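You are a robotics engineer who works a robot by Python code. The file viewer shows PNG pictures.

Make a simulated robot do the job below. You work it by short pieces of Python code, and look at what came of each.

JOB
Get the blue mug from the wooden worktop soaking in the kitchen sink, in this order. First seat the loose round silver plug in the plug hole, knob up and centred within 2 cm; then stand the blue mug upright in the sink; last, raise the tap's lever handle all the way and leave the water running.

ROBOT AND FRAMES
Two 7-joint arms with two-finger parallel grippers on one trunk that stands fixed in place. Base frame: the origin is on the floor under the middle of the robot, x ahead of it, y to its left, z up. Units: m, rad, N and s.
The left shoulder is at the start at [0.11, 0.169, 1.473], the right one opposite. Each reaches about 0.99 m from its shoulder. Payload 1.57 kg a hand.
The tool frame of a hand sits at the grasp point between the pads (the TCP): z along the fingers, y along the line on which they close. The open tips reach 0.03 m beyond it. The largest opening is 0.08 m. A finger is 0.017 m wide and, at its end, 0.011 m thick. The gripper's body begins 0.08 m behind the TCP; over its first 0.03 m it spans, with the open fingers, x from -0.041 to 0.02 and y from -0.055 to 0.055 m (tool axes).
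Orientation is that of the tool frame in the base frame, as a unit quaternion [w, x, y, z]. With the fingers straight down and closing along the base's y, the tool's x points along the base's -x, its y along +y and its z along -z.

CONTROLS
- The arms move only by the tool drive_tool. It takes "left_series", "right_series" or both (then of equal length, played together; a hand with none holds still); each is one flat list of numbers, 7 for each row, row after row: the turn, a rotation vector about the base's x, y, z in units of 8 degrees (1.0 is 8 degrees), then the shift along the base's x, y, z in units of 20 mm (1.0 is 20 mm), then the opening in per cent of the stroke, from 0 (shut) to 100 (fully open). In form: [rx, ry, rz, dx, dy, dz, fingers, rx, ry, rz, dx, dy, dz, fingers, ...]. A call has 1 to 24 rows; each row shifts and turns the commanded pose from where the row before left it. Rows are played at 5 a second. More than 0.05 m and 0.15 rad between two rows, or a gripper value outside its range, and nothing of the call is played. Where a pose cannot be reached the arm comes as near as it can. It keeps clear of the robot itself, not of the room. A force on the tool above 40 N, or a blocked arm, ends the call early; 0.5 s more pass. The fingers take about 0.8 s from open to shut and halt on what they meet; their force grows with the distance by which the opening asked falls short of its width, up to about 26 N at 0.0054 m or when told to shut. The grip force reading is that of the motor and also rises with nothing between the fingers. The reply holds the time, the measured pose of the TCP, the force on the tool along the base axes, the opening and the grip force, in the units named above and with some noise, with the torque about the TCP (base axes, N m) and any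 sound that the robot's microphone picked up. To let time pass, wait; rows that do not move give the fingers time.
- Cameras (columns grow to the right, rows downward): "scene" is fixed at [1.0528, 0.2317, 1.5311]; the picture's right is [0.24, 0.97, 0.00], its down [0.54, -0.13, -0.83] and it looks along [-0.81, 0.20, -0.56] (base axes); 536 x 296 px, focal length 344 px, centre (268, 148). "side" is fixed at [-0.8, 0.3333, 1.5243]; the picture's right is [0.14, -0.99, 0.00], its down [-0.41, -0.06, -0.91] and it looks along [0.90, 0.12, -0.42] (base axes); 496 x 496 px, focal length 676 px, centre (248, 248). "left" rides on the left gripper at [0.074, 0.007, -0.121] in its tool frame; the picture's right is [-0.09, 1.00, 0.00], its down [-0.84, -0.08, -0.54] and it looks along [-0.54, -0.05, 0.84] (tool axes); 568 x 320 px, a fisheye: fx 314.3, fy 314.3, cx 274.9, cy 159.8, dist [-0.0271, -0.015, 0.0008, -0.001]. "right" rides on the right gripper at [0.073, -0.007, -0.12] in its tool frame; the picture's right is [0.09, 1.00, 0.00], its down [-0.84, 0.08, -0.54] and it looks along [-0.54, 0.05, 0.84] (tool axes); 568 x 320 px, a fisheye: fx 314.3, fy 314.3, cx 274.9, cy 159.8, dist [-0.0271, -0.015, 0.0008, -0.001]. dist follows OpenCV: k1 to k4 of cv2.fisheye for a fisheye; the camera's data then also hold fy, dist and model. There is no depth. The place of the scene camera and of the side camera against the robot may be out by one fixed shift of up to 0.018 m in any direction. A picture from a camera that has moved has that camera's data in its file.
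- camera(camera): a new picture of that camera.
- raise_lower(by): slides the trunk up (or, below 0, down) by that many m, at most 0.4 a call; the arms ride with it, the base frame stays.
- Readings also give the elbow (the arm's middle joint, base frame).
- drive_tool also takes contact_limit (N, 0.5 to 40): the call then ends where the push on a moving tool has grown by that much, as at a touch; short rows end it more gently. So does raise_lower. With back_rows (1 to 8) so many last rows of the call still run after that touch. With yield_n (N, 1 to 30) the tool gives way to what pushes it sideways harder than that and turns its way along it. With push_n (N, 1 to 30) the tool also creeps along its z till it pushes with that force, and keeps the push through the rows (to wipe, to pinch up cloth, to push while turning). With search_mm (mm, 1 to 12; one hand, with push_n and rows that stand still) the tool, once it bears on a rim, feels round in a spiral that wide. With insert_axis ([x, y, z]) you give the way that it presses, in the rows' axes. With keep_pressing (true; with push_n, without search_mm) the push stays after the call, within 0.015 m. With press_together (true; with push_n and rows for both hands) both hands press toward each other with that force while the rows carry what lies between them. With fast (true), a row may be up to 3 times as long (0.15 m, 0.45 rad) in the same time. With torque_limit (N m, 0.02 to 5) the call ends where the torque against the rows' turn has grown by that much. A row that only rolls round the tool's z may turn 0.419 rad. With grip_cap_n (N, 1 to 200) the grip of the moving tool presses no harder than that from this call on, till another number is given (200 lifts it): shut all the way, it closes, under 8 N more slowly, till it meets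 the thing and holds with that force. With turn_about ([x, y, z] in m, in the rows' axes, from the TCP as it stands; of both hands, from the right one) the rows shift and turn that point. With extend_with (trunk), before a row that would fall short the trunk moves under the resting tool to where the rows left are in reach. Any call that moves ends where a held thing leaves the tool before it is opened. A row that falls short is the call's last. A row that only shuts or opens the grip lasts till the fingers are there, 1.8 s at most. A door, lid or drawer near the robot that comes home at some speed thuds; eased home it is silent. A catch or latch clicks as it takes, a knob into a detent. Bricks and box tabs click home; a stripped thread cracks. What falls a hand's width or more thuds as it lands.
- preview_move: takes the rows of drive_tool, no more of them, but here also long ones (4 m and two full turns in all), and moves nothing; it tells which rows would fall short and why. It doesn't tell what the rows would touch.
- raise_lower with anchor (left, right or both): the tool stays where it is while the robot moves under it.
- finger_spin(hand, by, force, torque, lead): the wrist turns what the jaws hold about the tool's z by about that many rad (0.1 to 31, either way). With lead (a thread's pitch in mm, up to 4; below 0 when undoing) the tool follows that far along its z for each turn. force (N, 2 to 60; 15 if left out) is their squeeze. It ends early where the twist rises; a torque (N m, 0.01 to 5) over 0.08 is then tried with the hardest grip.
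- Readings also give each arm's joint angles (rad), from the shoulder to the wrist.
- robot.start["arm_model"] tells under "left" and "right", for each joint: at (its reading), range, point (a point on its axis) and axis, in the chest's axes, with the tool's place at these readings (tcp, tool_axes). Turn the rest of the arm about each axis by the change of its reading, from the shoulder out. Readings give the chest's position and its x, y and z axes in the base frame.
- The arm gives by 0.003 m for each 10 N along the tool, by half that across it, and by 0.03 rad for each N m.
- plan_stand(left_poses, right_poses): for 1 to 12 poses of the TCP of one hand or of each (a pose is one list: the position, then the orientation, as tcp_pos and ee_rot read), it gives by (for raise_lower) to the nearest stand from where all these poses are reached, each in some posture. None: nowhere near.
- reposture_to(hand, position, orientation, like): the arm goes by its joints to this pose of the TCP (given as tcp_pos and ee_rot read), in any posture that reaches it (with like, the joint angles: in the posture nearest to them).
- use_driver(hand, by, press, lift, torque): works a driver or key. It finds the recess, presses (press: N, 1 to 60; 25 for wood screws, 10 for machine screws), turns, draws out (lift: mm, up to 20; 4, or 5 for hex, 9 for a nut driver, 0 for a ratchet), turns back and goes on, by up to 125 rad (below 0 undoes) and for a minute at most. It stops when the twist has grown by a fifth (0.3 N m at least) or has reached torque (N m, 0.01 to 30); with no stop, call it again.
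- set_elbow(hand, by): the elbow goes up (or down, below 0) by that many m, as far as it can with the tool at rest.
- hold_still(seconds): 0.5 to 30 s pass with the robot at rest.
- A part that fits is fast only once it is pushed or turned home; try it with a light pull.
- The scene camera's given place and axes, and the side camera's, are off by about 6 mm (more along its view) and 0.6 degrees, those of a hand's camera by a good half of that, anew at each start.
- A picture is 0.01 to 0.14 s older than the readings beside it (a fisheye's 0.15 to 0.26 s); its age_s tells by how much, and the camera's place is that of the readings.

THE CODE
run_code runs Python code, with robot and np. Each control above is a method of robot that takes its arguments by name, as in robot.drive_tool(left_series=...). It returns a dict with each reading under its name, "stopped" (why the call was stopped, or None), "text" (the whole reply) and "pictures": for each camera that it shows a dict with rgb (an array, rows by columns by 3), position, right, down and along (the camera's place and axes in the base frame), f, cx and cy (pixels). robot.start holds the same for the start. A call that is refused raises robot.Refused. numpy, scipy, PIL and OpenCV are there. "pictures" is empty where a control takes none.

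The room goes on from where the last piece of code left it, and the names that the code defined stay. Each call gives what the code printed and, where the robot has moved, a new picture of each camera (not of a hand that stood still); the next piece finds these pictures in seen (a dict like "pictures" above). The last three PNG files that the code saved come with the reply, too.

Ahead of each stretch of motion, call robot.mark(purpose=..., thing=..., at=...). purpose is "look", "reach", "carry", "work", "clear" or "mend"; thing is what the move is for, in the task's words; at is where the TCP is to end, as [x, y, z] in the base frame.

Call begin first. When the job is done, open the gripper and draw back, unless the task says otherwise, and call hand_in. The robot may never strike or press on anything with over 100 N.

Request:
begin()

```text
The code runs in /workdir/runs/start0.
t: 0.0
left_tcp_pos: [0.6228, 0.3561, 1.2193]
left_ee_rot: [0.0, 0.0, 1.0, -0.001]
left_force: [0.0, 0.3, -0.5]
left_torque: [-0.03, 0.01, 0.02]
left_finger_gap: 0.08
left_gripper_force: 0.1
left_joint angles: [1.185, 0.648, -0.515, 0.082, 0.361, -0.689, -0.009]
left_elbow: [0.4256, 0.3574, 1.4338]
right_tcp_pos: [0.6327, 0.1034, 1.1579]
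right_ee_rot: [-0.001, 0.002, 1.0, 0.0]
right_force: [-0.2, -0.1, 0.1]
right_torque: [0.0, 0.0, -0.02]
right_finger_gap: 0.0804
right_gripper_force: 0.1
right_joint angles: [0.077, 0.579, -0.368, 0.07, 0.122, -0.658, 0.703]
right_elbow: [0.477, -0.0232, 1.3897]
trunk travel left (down, up): [-0.787, 0.103]
chest position: [0.004, 0.0009, 1.392]
chest axes: [[1.0, -0.0004, -0.0033], [0.0004, 1.0, -0.0013], [0.0033, 0.0013, 1.0]]
at 0 s; pictures: scene, right, left, side
```

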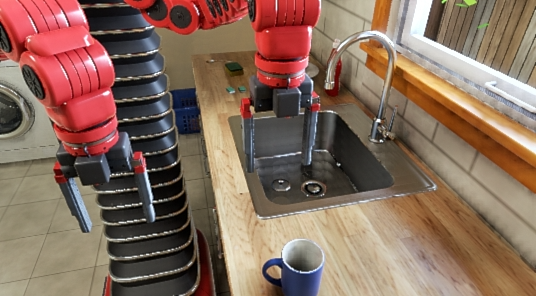

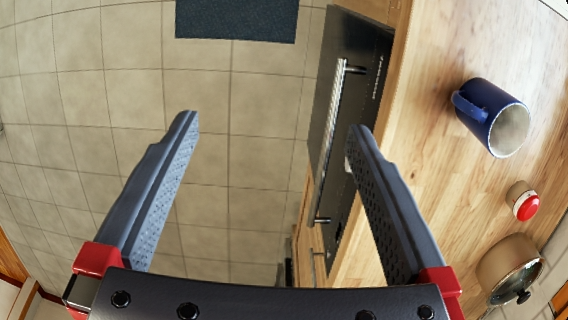

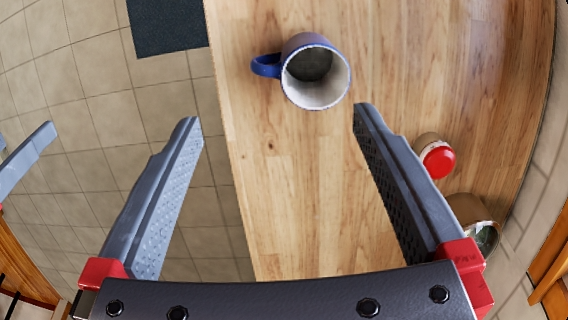

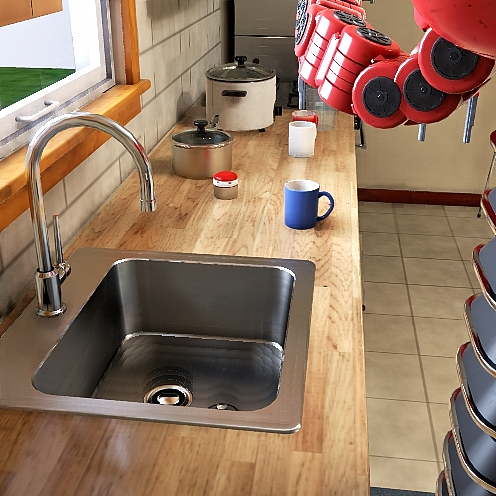

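```python
import json
from PIL import Image
print(robot.start.keys())
print(robot.start['arm_model'])
P=robot.start['pictures']
for k,v in P.items():
    print(k,{a:b for a,b in v.items() if a!='rgb'})
def up(p,name,s=3,box=None):
    im=Image.fromarray(p['rgb'])
    if box: im=im.crop(box)
    im=im.resize((im.width*s,im.height*s),Image.LANCZOS); im.save(name)
up(P['scene'],'a.png',3); up(P['side'],'b.png',3)
print([m for m in dir(robot) if not m.startswith('_')])
```

```text
dict_keys(['stopped', 'text', 't', 'left_tcp_pos', 'left_ee_rot', 'left_force', 'left_torque', 'left_finger_gap', 'left_gripper_force', 'left_joint angles', 'left_elbow', 'right_tcp_pos', 'right_ee_rot', 'right_force', 'right_torque', 'right_finger_gap', 'right_gripper_force', 'right_joint angles', 'right_elbow', 'trunk travel left (down, up)', 'chest position', 'chest axes', 'pictures', 'arm_model'])
{'left': {'at': [1.18543, 0.64682, -0.5147, 0.0829, 0.36111, -0.68941, -0.00838], 'range': [[-2.46091, 2.46091], [-0.41888, 0.64577], [-0.62832, 0.62832], [-0.29671, 0.64577], [-2.86234, 2.86234], [-0.68068, 0.68068], [-3.00197, 3.00197]], 'point': [[0.1052, 0.1675, 0.0821], [0.1395, 0.2512, -0.0644], [0.2034, 0.3335, -0.0252], [0.4212, 0.352, 0.0444], [0.4716, 0.3524, 0.0722], [0.6128, 0.3536, 0.0437], [0.6132, 0.3536, -0.0163]], 'axis': [[-0.0033, -0.0013, 1.0], [2.7801, -1.1275, 0.0077], [-0.2775, -0.6716, 1.8633], [0.7126, -3.7355, -1.2403], [-0.8759, -0.0069, -0.4824], [0.0248, -2.9999, -0.002], [-0.0058, -0.0007, 1.0]], 'slides': [False, False, False, False, False, False, False], 'tcp': [0.6141, 0.3537, -0.1713], 'tool_axes': [[-1.0, 0.0, -0.0058], [0.0, 1.0, 0.0007], [0.0058, 0.0007, -1.0]]}, 'right': {'at': [0.07749, 0.57962, -0.36861, 0.07034, 0.1227, -0.65747, 0.70389], 'range': [[-2.46091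, 2.46091], [-0.41888, 0.64577], [-0.62832, 0.62832], [-0.29671, 0.64577], [-2.86234, 2.86234], [-0.68068, 0.68068], [-3.00197, 3.00197]], 'point': [[0.1052, -0.1712, 0.0817], [0.1898, -0.1775, -0.0742], [0.3007, -0.1654, -0.0553], [0.4745, -0.025, -0.0024], [0.5149, 0.0092, 0.0204], [0.6229, 0.1003, -0.0177], [0.6232, 0.1005, -0.0777]], 'axis': [[0.0033, 0.0013, -1.0], [-0.2322, -2.991, -0.0045], [0.3399, -0.0234, -1.9708], [2.413, -3.1578, 0.4537], [0.7014, 0.5928, 0.3957], [1.9355, -2.2922, 0.0032], [0.0048, 0.0026, -1.0]], 'slides': [False, False, False, False, False, False, False], 'tcp': [0.6239, 0.1009, -0.2327], 'tool_axes': [[-1.0, 0.0027, -0.0047], [0.0026, 1.0, 0.0026], [0.0048, 0.0026, -1.0]]}}
scene {'position': array([1.0528, 0.2317, 1.5311]), 'right': array([0.2404, 0.9707, 0.    ]), 'down': array([ 0.5408, -0.1339, -0.8304]), 'along': array([-0.8061,  0.1996, -0.5572]), 'f': 343.7, 'cx': 268.0, 'cy': 148.0, 'age_s': 0.045}
right {'position': array([0.5566, 0.0961, 1.2793]), 'right': array([-8.89e-02,  9.96e-01, -4.00e-04]), 'down': array([0.8377, 0.0751, 0.541 ]), 'along': array([ 0.5389,  0.0477, -0.841 ]), 'f': 314.3, 'cx': 274.9, 'cy': 159.8, 'fy': 314.3, 'dist': array([-0.0271, -0.015 ,  0.0008, -0.001 ]), 'model': 'fisheye', 'age_s': 0.254}
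left {'position': array([0.548 , 0.3631, 1.3394]), 'right': array([ 0.0924,  0.9957, -0.0017]), 'down': array([ 0.8381, -0.0769,  0.5401]), 'along': array([ 0.5377, -0.0514, -0.8416]), 'f': 314.3, 'cx': 274.9, 'cy': 159.8, 'fy': 314.3, 'dist': array([-0.0271, -0.015 ,  0.0008, -0.001 ]), 'model': 'fisheye', 'age_s': 0.194}
side {'position': array([-0.8   ,  0.3333,  1.5243]), 'right': array([ 0.1354, -0.9908,  0.    ]), 'down': array([-0.4132, -0.0565, -0.9089]), 'along': array([ 0.9005,  0.1231, -0.417 ]), 'f': 676.5, 'cx': 248.0, 'cy': 248.0, 'age_s': 0.044}
['Refused', 'start']
at 0 s; pictures: a.png, b.png
```

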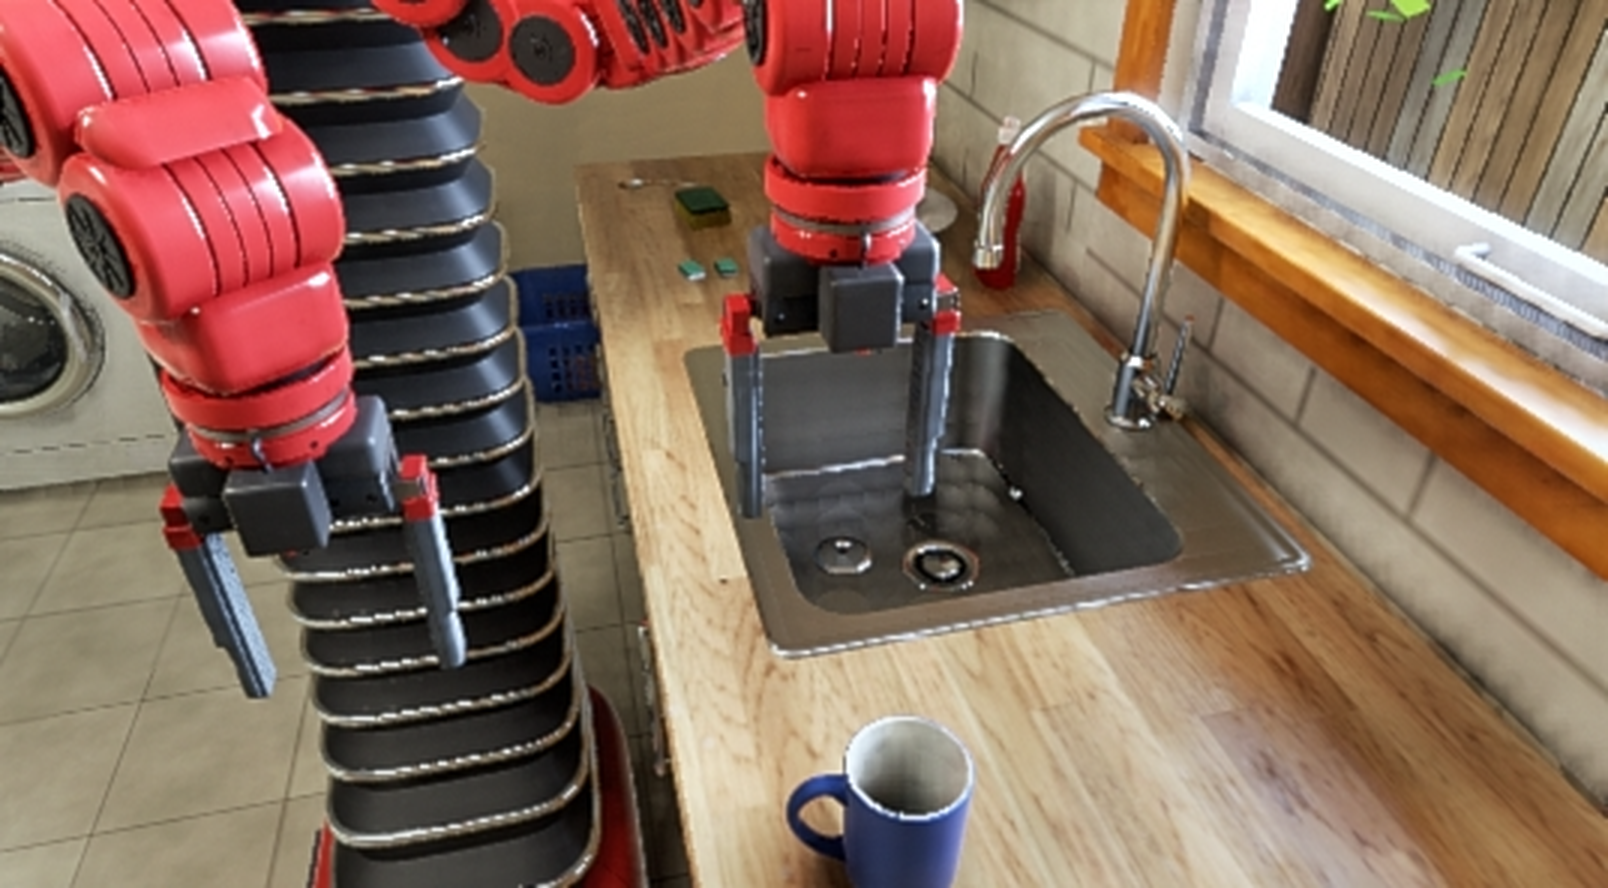

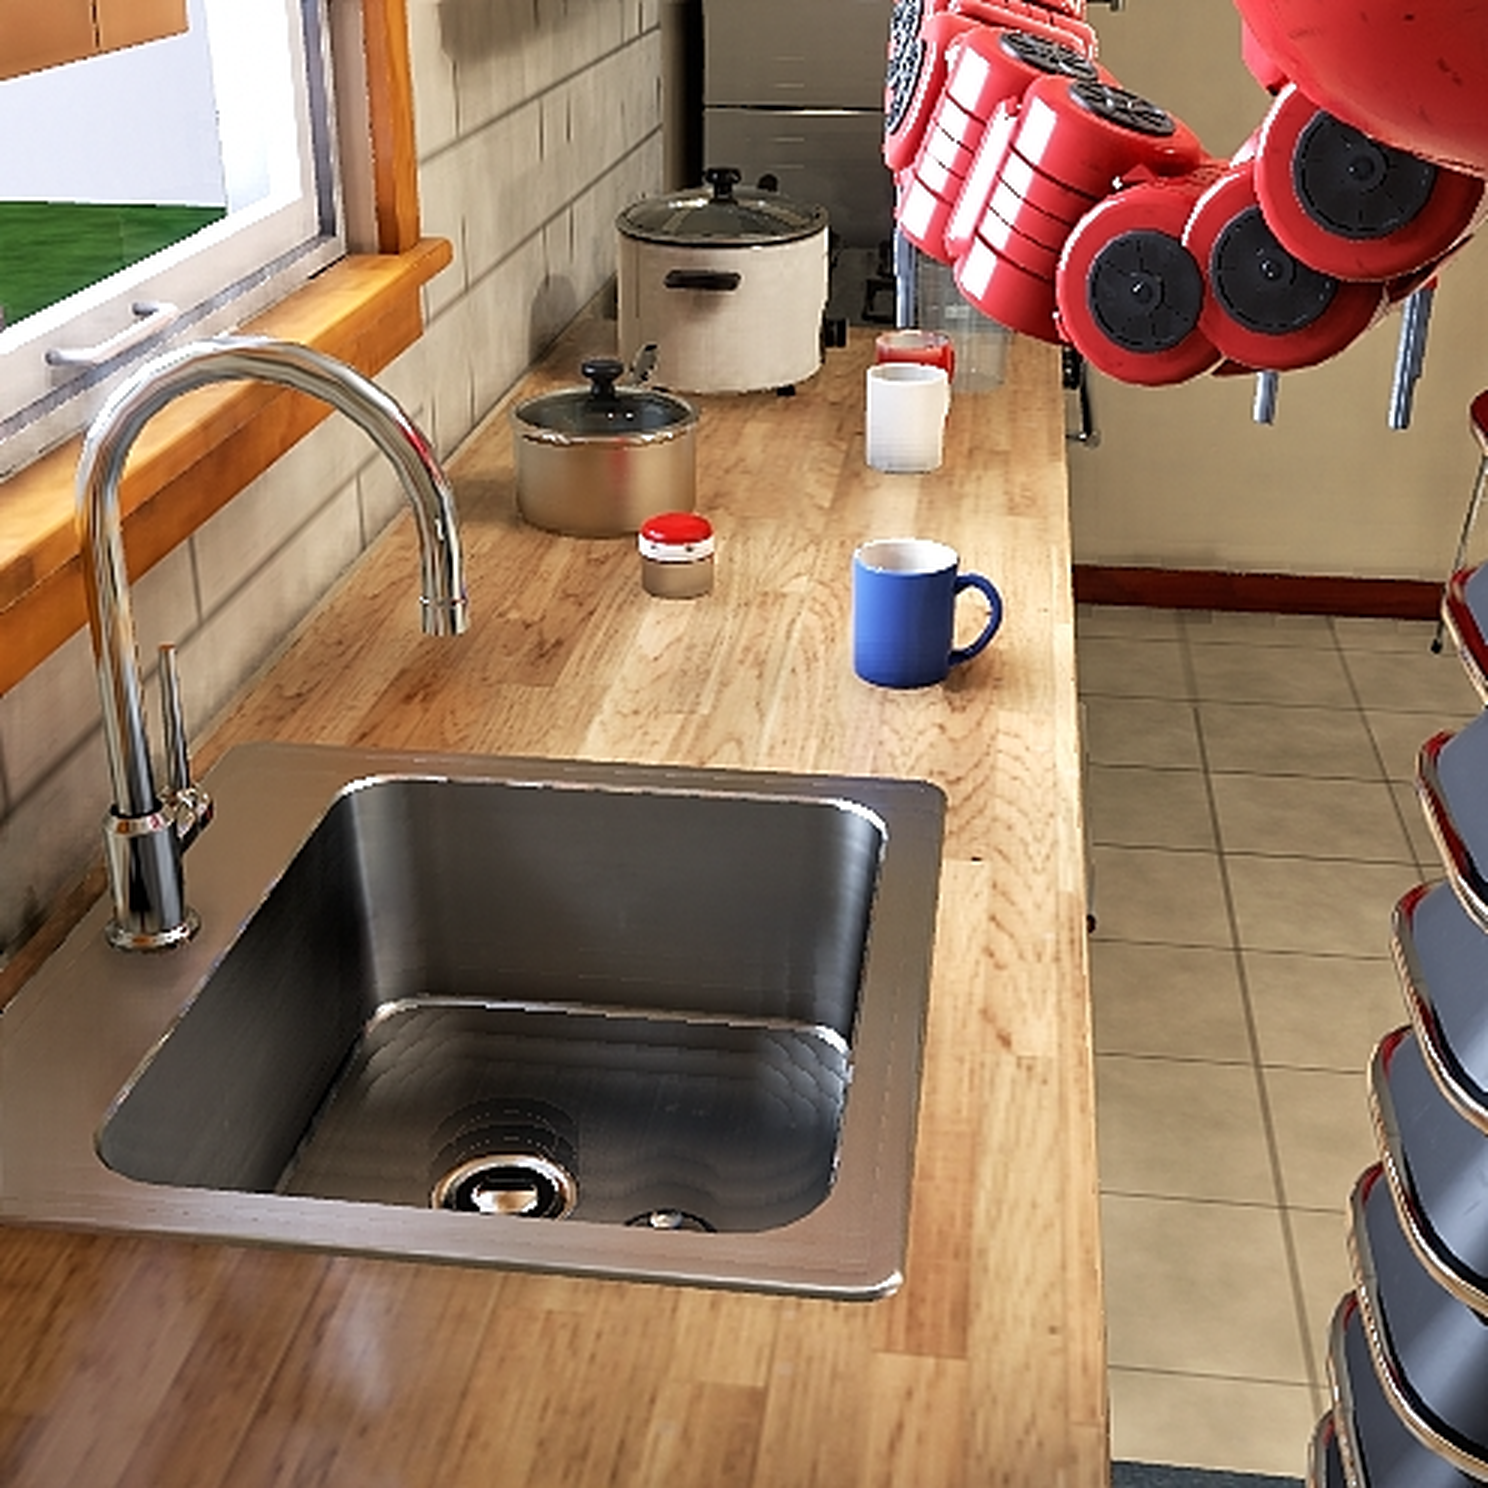

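```python
import cv2
from scipy.spatial.transform import Rotation as R
def ray(p,u,v):
    if p.get('model')=='fisheye':
        K=np.array([[p['f'],0,p['cx']],[0,p['fy'],p['cy']],[0,0,1.]])
        x,y=cv2.fisheye.undistortPoints(np.array([[[u,v]]],float),K,np.array(p['dist'],float))[0,0]
    else:
        x=(u-p['cx'])/p['f']; y=(v-p['cy'])/p['f']
    d=x*np.array(p['right'])+y*np.array(p['down'])+np.array(p['along'])
    return np.array(p['position']),d/np.linalg.norm(d)
def proj(p,X):
    X=np.atleast_2d(np.array(X,float))-p['position']
    c=np.stack([X@p['right'],X@p['down'],X@p['along']],1)
    if p.get('model')=='fisheye':
        r=np.hypot(c[:,0],c[:,1]); th=np.arctan2(r,c[:,2]); k=p['dist']
        td=th*(1+k[0]*th**2+k[1]*th**4+k[2]*th**6+k[3]*th**8)
        s=td/np.maximum(r,1e-12)
        return np.stack([p['cx']+p['f']*s*c[:,0],p['cy']+p['fy']*s*c[:,1]],1)
    return np.stack([p['cx']+p['f']*c[:,0]/c[:,2],p['cy']+p['f']*c[:,1]/c[:,2]],1)
def tri(*obs):
    A=np.zeros((3,3));b=np.zeros(3);rs=[]
    for p,u,v in obs:
        o,d=ray(p,u,v);M=np.eye(3)-np.outer(d,d);A+=M;b+=M@o;rs.append((o,d))
    X=np.linalg.solve(A,b)
    return X.round(4),[round(float(np.linalg.norm(np.cross(X-o,d))),4) for o,d in rs]
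def onz(p,u,v,z):
    o,d=ray(p,u,v);return (o+d*(z-o[2])/d[2]).round(4)
S=P['scene'];D=P['side'];L=P['left'];Rr=P['right']
def t3(a,b): return tri((S,a[0]/3,a[1]/3),(D,b[0]/3,b[1]/3))
for n,a,b in [('drain',(941,565),(504,1195)),('knob',(843,545),(665,1217)),('mugrim',(909,766),(906,556)),('spout',(988,265),(444,632)),('levertop',(1190,318),(167,648)),('tapbase',(1129,418),(152,930)),('arc top',(1115,95),(240,340)),('corner near mug',(780,655),(945,785)),('corner far',(686,350),(900,1298))]:
    print(n,t3(a,b))
print(tri((S,909/3,766/3),(D,906/3,556/3),(L,315.5,77),(Rr,510,130)))
up(P['scene'],'a.png',8,(250,20,450,220)); up(P['side'],'b.png',7,(0,190,150,340)); up(L,'c.png',3)
```

```text
drain (array([0.1961, 0.6142, 0.744 ]), [0.0058, 0.0058])
knob (array([0.1601, 0.5057, 0.7666]), [0.0064, 0.0064])
mugrim (array([0.6609, 0.4025, 1.0103]), [0.0068, 0.0068])
spout (array([0.1935, 0.631 , 1.1189]), [0.0029, 0.0029])
levertop (array([0.2601, 0.8211, 1.0718]), [0.0035, 0.0035])
tapbase (array([0.1954, 0.8219, 0.9161]), [0.0047, 0.0047])
arc top (array([0.1989, 0.7331, 1.2749]), [0.0011, 0.0011])
corner near mug (array([0.4607, 0.3623, 0.9174]), [0.0042, 0.0042])
corner far (array([-0.0722,  0.361 ,  0.9177]), [0.001, 0.001])
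(array([0.6598, 0.4   , 1.0078]), [0.0037, 0.0101, 0.0044, 0.0046])
at 0 s; pictures: a.png, b.png, c.png
```

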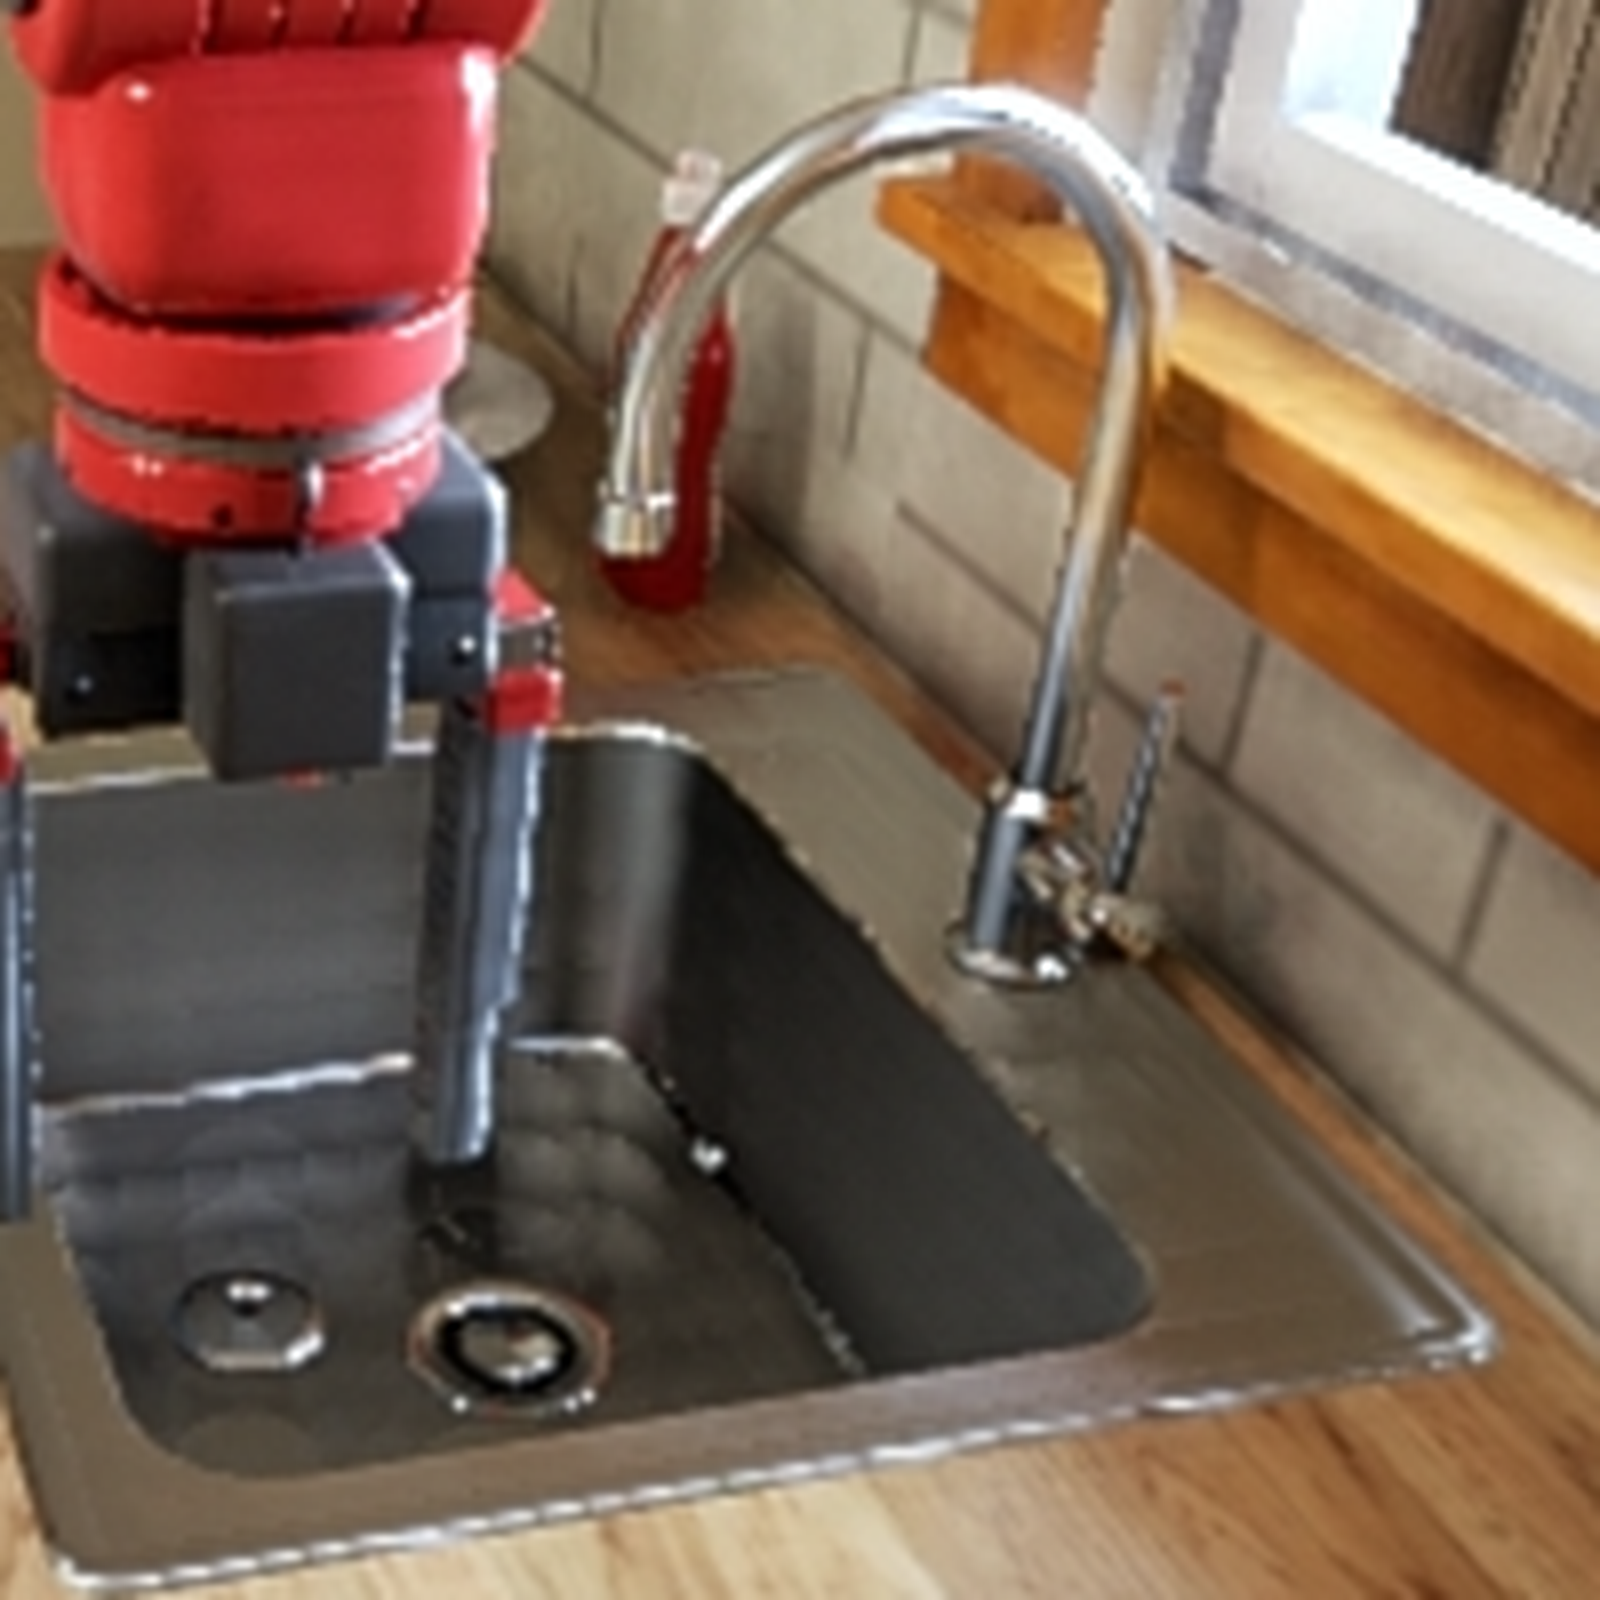

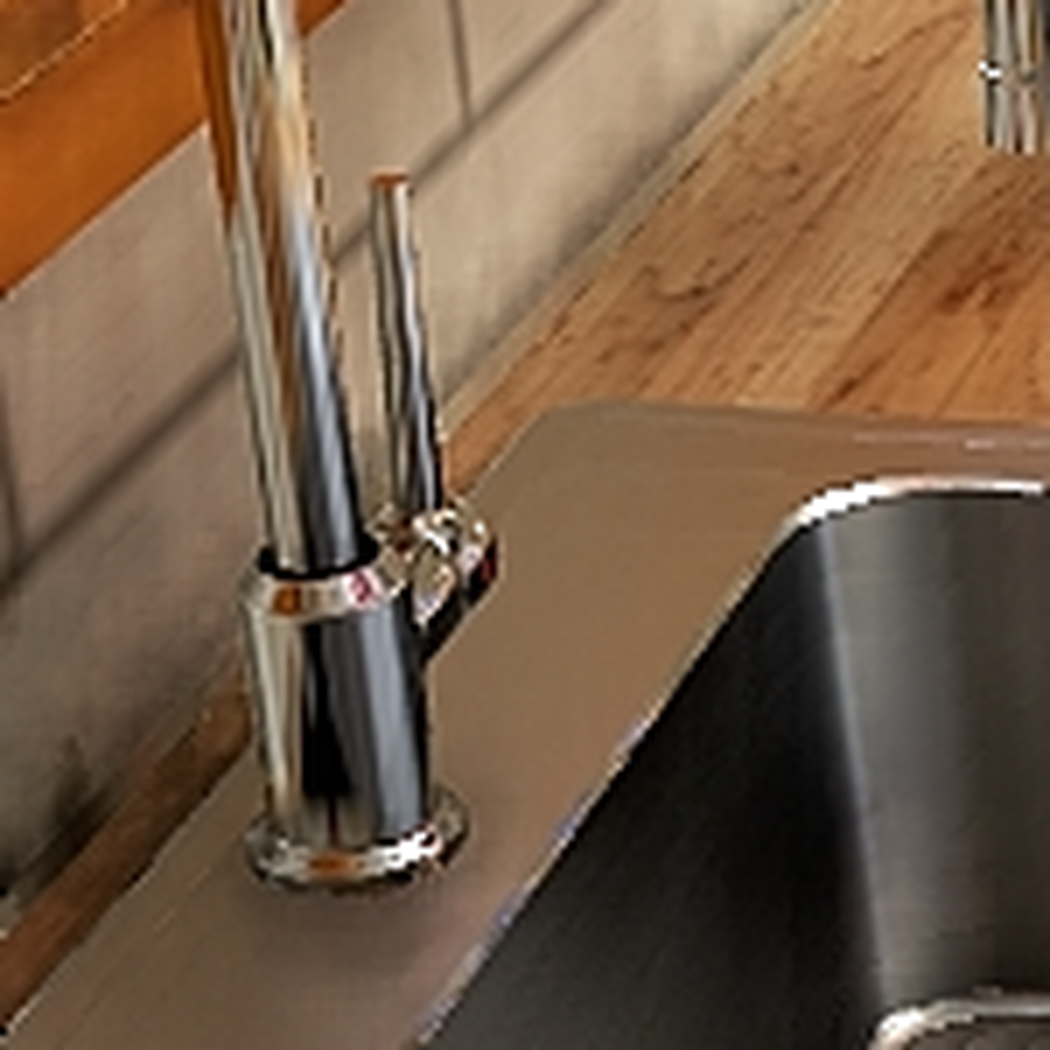

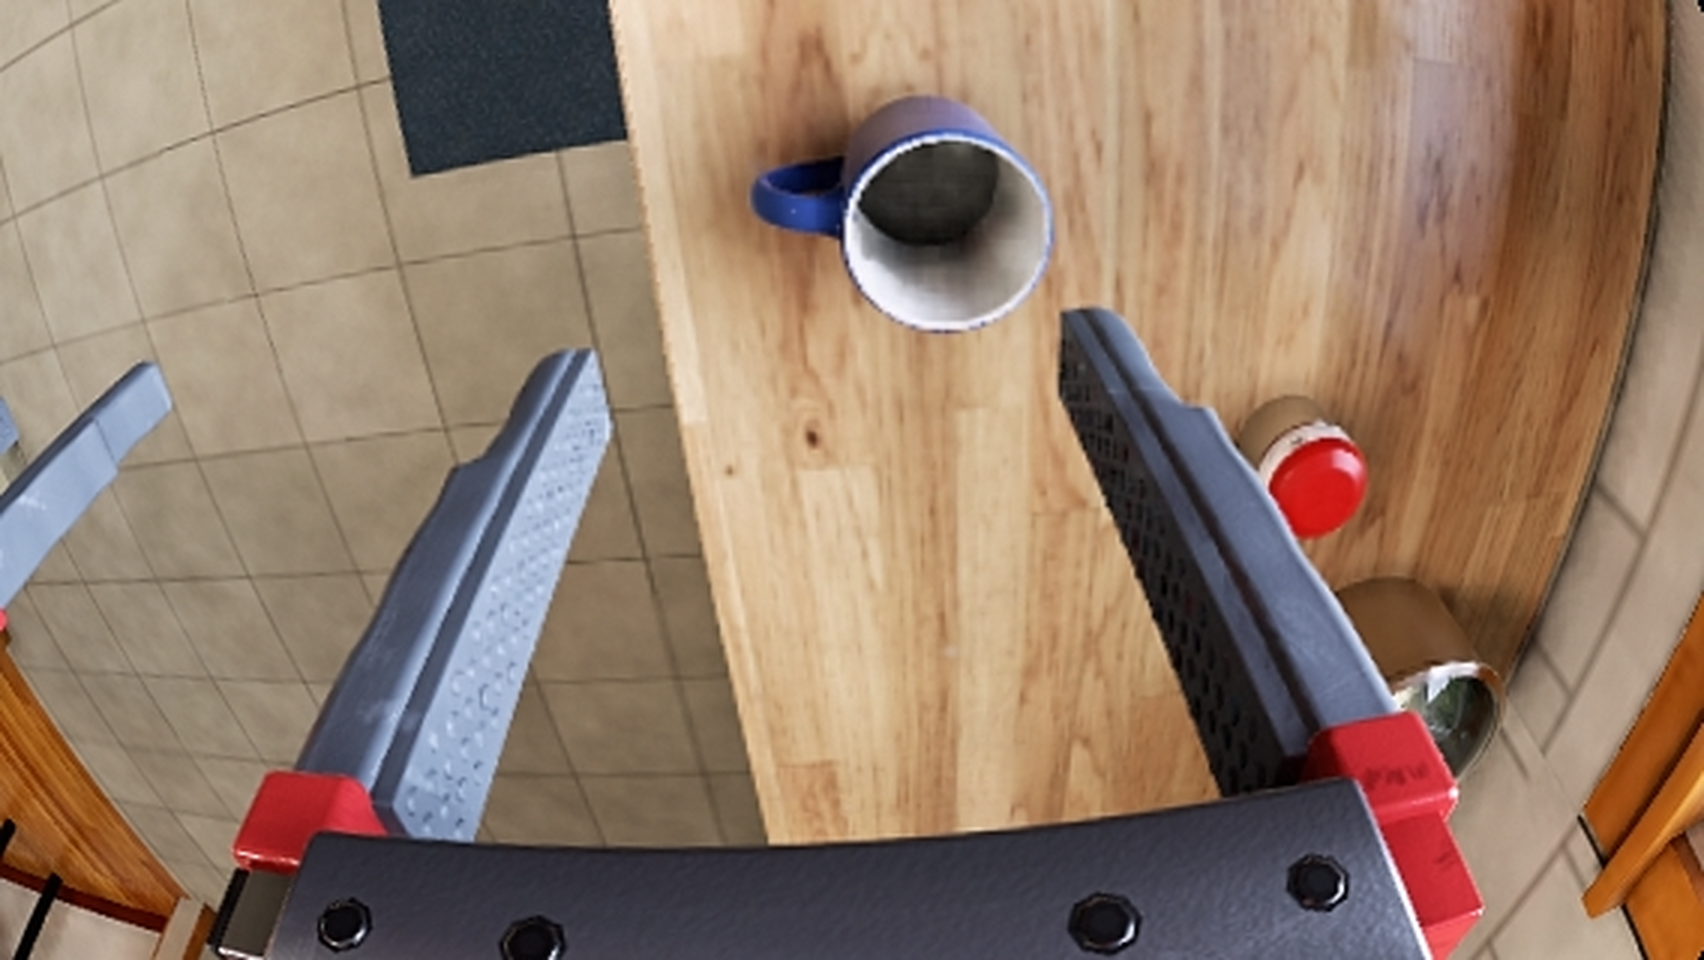

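```python
print('rim side', [onz(D,u/3,v/3,0.917) for u,v in [(390,778),(830,800),(888,835),(835,1190),(760,1233),(150,1185),(97,1140),(335,800)]])
print('rim scene', [onz(S,u/3,v/3,0.917) for u,v in [(840,613),(1160,563),(1180,535),(1020,345),(980,335),(780,352),(795,590)]])
print('counter edge',onz(D,1075/3,700/3,0.915),onz(D,1108/3,1450/3,0.915),onz(S,690/3,880/3,.915), onz(L,640/3,200/3,.915), onz(L,760/3,800/3,.915))
print('wall', onz(D,300/3,620/3,0.915),onz(S,1500/3,710/3,0.915))
for z in (1.0,1.008,1.015):
    pts=np.array([onz(L,u/3,v/3,z) for u,v in [(842,228),(1054,228),(945,128),(948,333),(872,160),(1022,160),(1020,303),(875,303)]])
    A=np.c_[2*pts[:,:2],np.ones(len(pts))];s=np.linalg.lstsq(A,(pts[:,:2]**2).sum(1),rcond=None)[0]
    print(z,s[:2],np.sqrt(s[2]+s[0]**2+s[1]**2))
st=robot.start
def Rm(q): return R.from_quat([q[1],q[2],q[3],q[0]])
def Q(r): 
    q=r.as_quat(); return [float(q[3]),float(q[0]),float(q[1]),float(q[2])]
for h in ('left','right'):
    r=Rm(st[h+'_ee_rot']);p=np.array(st[h+'_tcp_pos'])
    tips=[p+r.apply([0,s*0.0455,0.03]) for s in (-1,1)]
    print(h,(proj(S,tips)*3).round(),(proj(D,tips)*3).round(),(proj(P[h],tips)*3).round())
def down(yaw): return R.from_euler('z',yaw,degrees=True)*Rm([0,0,1,0])
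for yaw in (0,45,90,135,180,-90):
    r=robot.plan_stand(left_poses=[[0.16,0.506,0.78]+Q(down(yaw)),[0.196,0.614,0.78]+Q(down(yaw)),[0.16,0.506,1.0]+Q(down(yaw)),[0.66,0.40,1.0]+Q(down(yaw))])
    print(yaw,r)
```

```text
rim side [array([0.4223, 0.7478, 0.917 ]), array([0.4293, 0.4426, 0.917 ]), array([0.3829, 0.4   , 0.917 ]), array([0.0033, 0.3985, 0.917 ]), array([-0.0342,  0.4304,  0.917 ]), array([-0.0379,  0.7294,  0.917 ]), array([-0.0064,  0.7706,  0.917 ]), array([0.3839, 0.7746, 0.917 ])]
rim scene [array([0.4247, 0.4191, 0.917 ]), array([0.4315, 0.72  , 0.917 ]), array([0.3995, 0.7594, 0.917 ]), array([0.014 , 0.7665, 0.917 ]), array([-0.0229,  0.7281,  0.917 ]), array([-0.0403,  0.4719,  0.917 ]), array([0.387 , 0.3884, 0.917 ])]
counter edge [0.6286 0.2761 0.915 ] [-0.1509  0.2716  0.915 ] [0.6431 0.2559 0.915 ] [0.6567 0.2655 0.915 ] [1.0899 0.2649 0.915 ]
wall [0.7105 0.912  0.915 ] [0.65   0.8868 0.915 ]
1.0 [0.65966892 0.39915576] 0.04060983898149455
1.008 [0.65704234 0.39830812] 0.039642096060949074
1.015 [0.6547164  0.39756174] 0.03879150093261316
left [[754. 520.]
 [915. 496.]] [[1052.  340.]
 [ 922.  336.]] [[ 580.  402.]
 [1077.  361.]]
right [[278. 699.]
 [462. 668.]] [[1411.  436.]
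 [1278.  431.]] [[ 579.  363.]
 [1071.  404.]]
0 {'stopped': None, 'text': 'by: None', 'by': None, 'pictures': {}}
45 {'stopped': None, 'text': 'by: None', 'by': None, 'pictures': {}}
90 {'stopped': None, 'text': 'by: None', 'by': None, 'pictures': {}}
135 {'stopped': None, 'text': 'by: None', 'by': None, 'pictures': {}}
180 {'stopped': None, 'text': 'by: None', 'by': None, 'pictures': {}}
-90 {'stopped': None, 'text': 'by: None', 'by': None, 'pictures': {}}
at 0 s; pictures: scene, side
```

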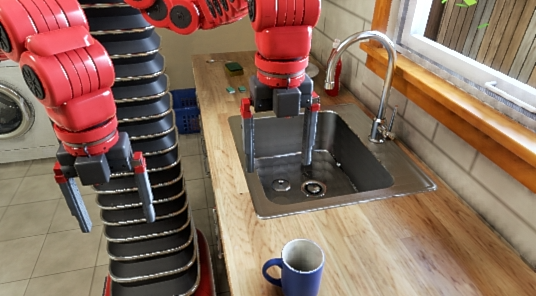

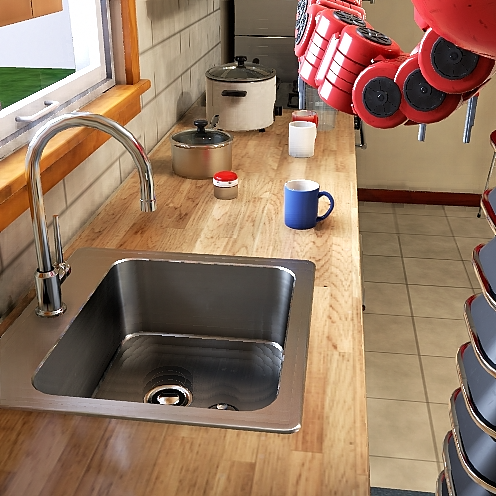

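```python
for name,pos in [('plug',[0.16,0.506,0.78]),('drain',[0.196,0.614,0.78]),('above',[0.16,0.506,1.0]),('above2',[0.3,0.5,1.0]),('mug',[0.66,0.40,1.0]),('mugsink',[0.32,0.55,0.83])]:
    print(name,[(yaw,robot.plan_stand(left_poses=[pos+Q(down(yaw))])['by']) for yaw in (0,90,180)], 'R', robot.plan_stand(right_poses=[pos+Q(down(90))])['by'])
AM=st['arm_model']
def fk(q,chest,h='left',axes=None):
    m=AM[h];Rt=np.eye(3);t=np.zeros(3);pts=[]
    for i in range(7):
        p=np.array(m['point'][i]);pts.append(Rt@p+t)
        Ri=R.from_rotvec(np.array(m['axis'][i])*(q[i]-m['at'][i])).as_matrix()
        t=Rt@(p-Ri@p)+t;Rt=Rt@Ri
    tcp=Rt@np.array(m['tcp'])+t;Ro=Rt@np.array(m['tool_axes']).T
    C=np.array(axes if axes is not None else st['chest axes']).T
    return C@tcp+chest,C@Ro,np.array(pts)@C.T+chest
ch0=np.array(st['chest position'])
print(fk(st['left_joint angles'],ch0))
print(fk([0]*7,ch0))
```

```text
plug [(0, 0.0), (90, 0.0), (180, 0.0)] R None
drain [(0, -0.1), (90, -0.1), (180, -0.1)] R None
above [(0, 0.1), (90, 0.1), (180, 0.1)] R None
above2 [(0, 0.1), (90, 0.1), (180, 0.1)] R None
mug [(0, -0.1), (90, -0.1), (180, -0.1)] R None
mugsink [(0, 0.0), (90, 0.0), (180, 0.0)] R None
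(array([0.61741626, 0.35416235, 1.21845332]), array([[-1.00002087e+00,  8.41351243e-04,  1.49810498e-03],
       [ 8.36352002e-04,  9.99998329e-01,  2.23078454e-03],
       [-1.49571257e-03,  2.23333423e-03, -1.00001974e+00]]), array([[0.10953793, 0.16846465, 1.47353509],
       [0.14342386, 0.25194592, 1.32681309],
       [0.20746946, 0.33411567, 1.36605033],
       [0.42544658, 0.3521714 , 1.43521552],
       [0.47599996, 0.35251877, 1.46273699],
       [0.61704118, 0.35373324, 1.43345787],
       [0.61718306, 0.35382508, 1.3734564 ]]))
(array([0.13482199, 0.14010483, 0.60904504]), array([[-1.00002222e+00,  2.71031408e-04, -4.25616173e-04],
       [ 2.62725212e-04,  1.00000113e+00, -9.53618288e-05],
       [ 4.26111277e-04, -9.41544083e-05, -1.00002326e+00]]), array([[0.10953793, 0.16846465, 1.47353509],
       [0.19963487, 0.16848288, 1.32681309],
       [0.19961131, 0.14009779, 1.21916746],
       [0.22795501, 0.14012596, 0.99152618],
       [0.22797349, 0.14013608, 0.93396577],
       [0.13486086, 0.14017628, 0.82405033],
       [0.13488696, 0.14012811, 0.76404864]]))
at 0 s; pictures: scene, side
```

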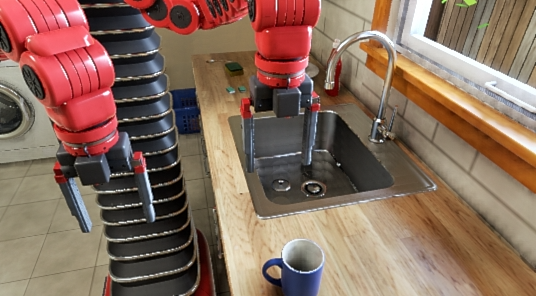

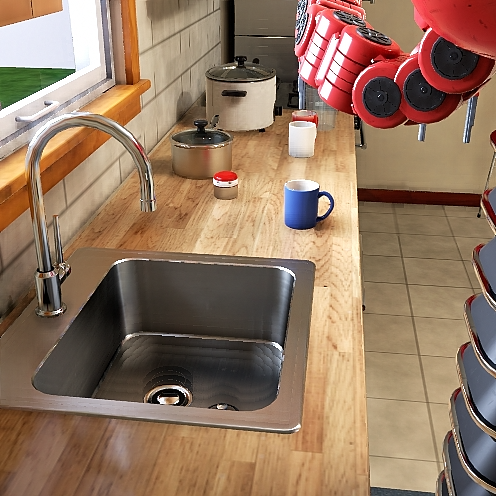

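```python
from scipy.optimize import least_squares
NS=[1,3,2,4,1,3,1]
def zero_axes(h):
    m=AM[h];Rt=np.eye(3);ax=[]
    for i in range(7):
        a=np.array(m['axis'][i]);ax.append(Rt@a/np.linalg.norm(a))
        Rt=Rt@R.from_rotvec(a*(0-m['at'][i])).as_matrix()
    return np.array(ax),Rt@np.array(m['tool_axes']).T
for h in AM: print(zero_axes(h)[0].round(3),zero_axes(h)[1].round(3))
ZA={h:zero_axes(h) for h in AM}
def chain(q,par,h='left'):
    ax,T0=ZA[h];dn=-ax[0]*np.sign(ax[0][2])
    g=par[:6];s={1:par[6],2:par[7],3:par[8],5:par[9]}
    p=np.array(AM[h]['point'][0]);Rt=np.eye(3);allp=[];means=[]
    for i in range(7):
        ps=[]
        for k in range(NS[i]):
            if k>0:p=p+Rt@dn*s[i]
            ps.append(p);Rt=Rt@R.from_rotvec(ax[i]*q[i]).as_matrix()
        means.append(np.mean(ps,0));allp+=ps
        p=p+Rt@dn*(g[i] if i<6 else 0.155)
    return p,Rt@T0,np.array(means),np.array(allp)
def res(par):
    o=[]
    for h in AM:
        p,Ro,m,_=chain(AM[h]['at'],par,h);o+=list((m-np.array(AM[h]['point'])).ravel())+list(p-AM[h]['tcp'])
    return o
f=least_squares(res,[0.1,0.06,0.1,0.05,0.1,0.05,.05,.05,.05,.05]);print(f.x.round(4),np.abs(f.fun).max());print(np.reshape(f.fun,(-1,3)).round(4))
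```

```text
[[-0.003 -0.001  1.   ]
 [ 0.    -1.    -0.001]
 [ 1.     0.     0.003]
 [ 0.    -1.    -0.001]
 [-0.003 -0.001  1.   ]
 [ 0.    -1.    -0.001]
 [-0.003 -0.001  1.   ]] [[-1.    -0.     0.003]
 [-0.     1.     0.001]
 [-0.003  0.001 -1.   ]]
[[ 0.003  0.001 -1.   ]
 [ 0.    -1.    -0.001]
 [-1.     0.    -0.003]
 [ 0.    -1.    -0.001]
 [ 0.003  0.001 -1.   ]
 [ 0.    -1.    -0.001]
 [ 0.003  0.001 -1.   ]] [[-1.    -0.     0.003]
 [-0.     1.     0.001]
 [-0.003  0.001 -1.   ]]
[ 0.0791  0.0488 -0.0397 -0.1974  0.0681  0.0484  0.067   0.053   0.1766
  0.0471] 0.03936441950781311
[[ 0.      0.      0.    ]
 [-0.0157 -0.0387  0.0258]
 [-0.0211 -0.0115 -0.0172]
 [-0.0074  0.0001 -0.0023]
 [ 0.0149  0.0132 -0.0289]
 [-0.0258  0.0128  0.0147]
 [ 0.0096  0.0131 -0.0007]
 [ 0.0097  0.0132 -0.0007]
 [ 0.      0.      0.    ]
 [-0.0394  0.003   0.0307]
 [-0.0242 -0.0093 -0.0121]
 [-0.0044 -0.0049 -0.0019]
 [ 0.0127  0.0045 -0.0271]
 [-0.0169 -0.0204  0.0178]
 [ 0.0094  0.0018  0.0008]
 [ 0.0094  0.0018  0.0008]]
at 0 s; pictures: none, as the robot has not moved
```

```python
LAST=np.cumsum(NS)-1
def res(par):
    o=[]
    for h in AM:
        p,Ro,m,a=chain(AM[h]['at'],par,h);o+=list((a[LAST]-np.array(AM[h]['point'])).ravel())+list(p-AM[h]['tcp'])
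    return o
f=least_squares(res,[0.1,0.06,0.1,0.05,0.1,0.05,.05,.05,.05,.05]);print(f.x.round(4),np.abs(f.fun).max());print(np.reshape(f.fun,(-1,3)).round(4))
PAR=f.x
```

```text
[0.085  0.0575 0.0581 0.0576 0.0545 0.06   0.0576 0.0575 0.0574 0.0576] 7.003569337066251e-05
[[ 0.      0.      0.    ]
 [ 0.0001  0.      0.    ]
 [-0.      0.      0.    ]
 [-0.     -0.      0.    ]
 [-0.     -0.      0.    ]
 [ 0.     -0.0001  0.    ]
 [-0.     -0.      0.    ]
 [ 0.0001  0.      0.    ]
 [ 0.      0.      0.    ]
 [ 0.     -0.     -0.    ]
 [-0.      0.      0.    ]
 [ 0.      0.     -0.    ]
 [ 0.     -0.     -0.    ]
 [ 0.     -0.     -0.    ]
 [-0.     -0.0001 -0.    ]
 [ 0.     -0.0001 -0.    ]]
at 0 s; pictures: none, as the robot has not moved
```

```python
CA=np.array(st['chest axes']).T
def FK(q,ch,h='left',C=None):
    C=CA if C is None else C
    p,Ro,m,a=chain(q,PAR,h);return C@p+ch,C@Ro,a@C.T+ch
from PIL import ImageDraw
def overlay(p,pts,name,s=3,rad=None,box=None):
    im=Image.fromarray(p['rgb']);ox=oy=0
    if box: im=im.crop(box);ox,oy=box[:2]
    im=im.resize((im.width*s,im.height*s),Image.LANCZOS);d=ImageDraw.Draw(im)
    for X in pts:
        u,v=proj(p,X)[0];u=(u-ox)*s;v=(v-oy)*s
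        r=2 if rad is None else rad*p['f']*s/((np.array(X)-p['position'])@p['along'])
        d.ellipse([u-r,v-r,u+r,v+r],outline=(0,255,0))
    im.save(name)
pts=list(FK(st['left_joint angles'],ch0)[2])+list(FK(st['right_joint angles'],ch0,'right')[2])
overlay(S,pts,'a.png',2,0.04);overlay(D,pts,'b.png',2,0.04)
def rows_to(p0,r0,p1,r1,n,g):
    rv=(r1*r0.inv()).as_rotvec()/n/np.radians(8);d=(np.array(p1)-p0)/n/0.02
    return [list(rv)+list(d)+[g] for _ in range(n)]
def flat(rows): return [float(x) for r in rows for x in r]
p0=np.array(st['left_tcp_pos']);r0=Rm(st['left_ee_rot'])
rows=rows_to(p0,r0,[0.35,0.52,1.0],down(-40),10,50)+rows_to(np.array([0.35,0.52,1.0]),down(-40),[0.16,0.506,0.8],down(-90),8,50)
r=robot.preview_move(left_series=flat(rows));print(r)
```

```text
{'stopped': None, 'text': 'left hand would fall short: row 2, 3, 4, 5, 6, 7, 8, 9, 10, 11, 12, 13, 14, 15, 16, 17, 18 (row 2: joint 3, 6 at its end (1 is at the shoulder); short by 0.024 m and 0.052 rad; another posture of the arm reaches the last pose; with extend_with the robot looks for a place from which the rows are in reach)', 'left hand would fall short': 'row 2, 3, 4, 5, 6, 7, 8, 9, 10, 11, 12, 13, 14, 15, 16, 17, 18 (row 2: joint 3, 6 at its end (1 is at the shoulder); short by 0.024 m and 0.052 rad; another posture of the arm reaches the last pose; with extend_with the robot looks for a place from which the rows are in reach)', 'pictures': {}}
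at 0 s; pictures: scene, side, a.png, b.png
```

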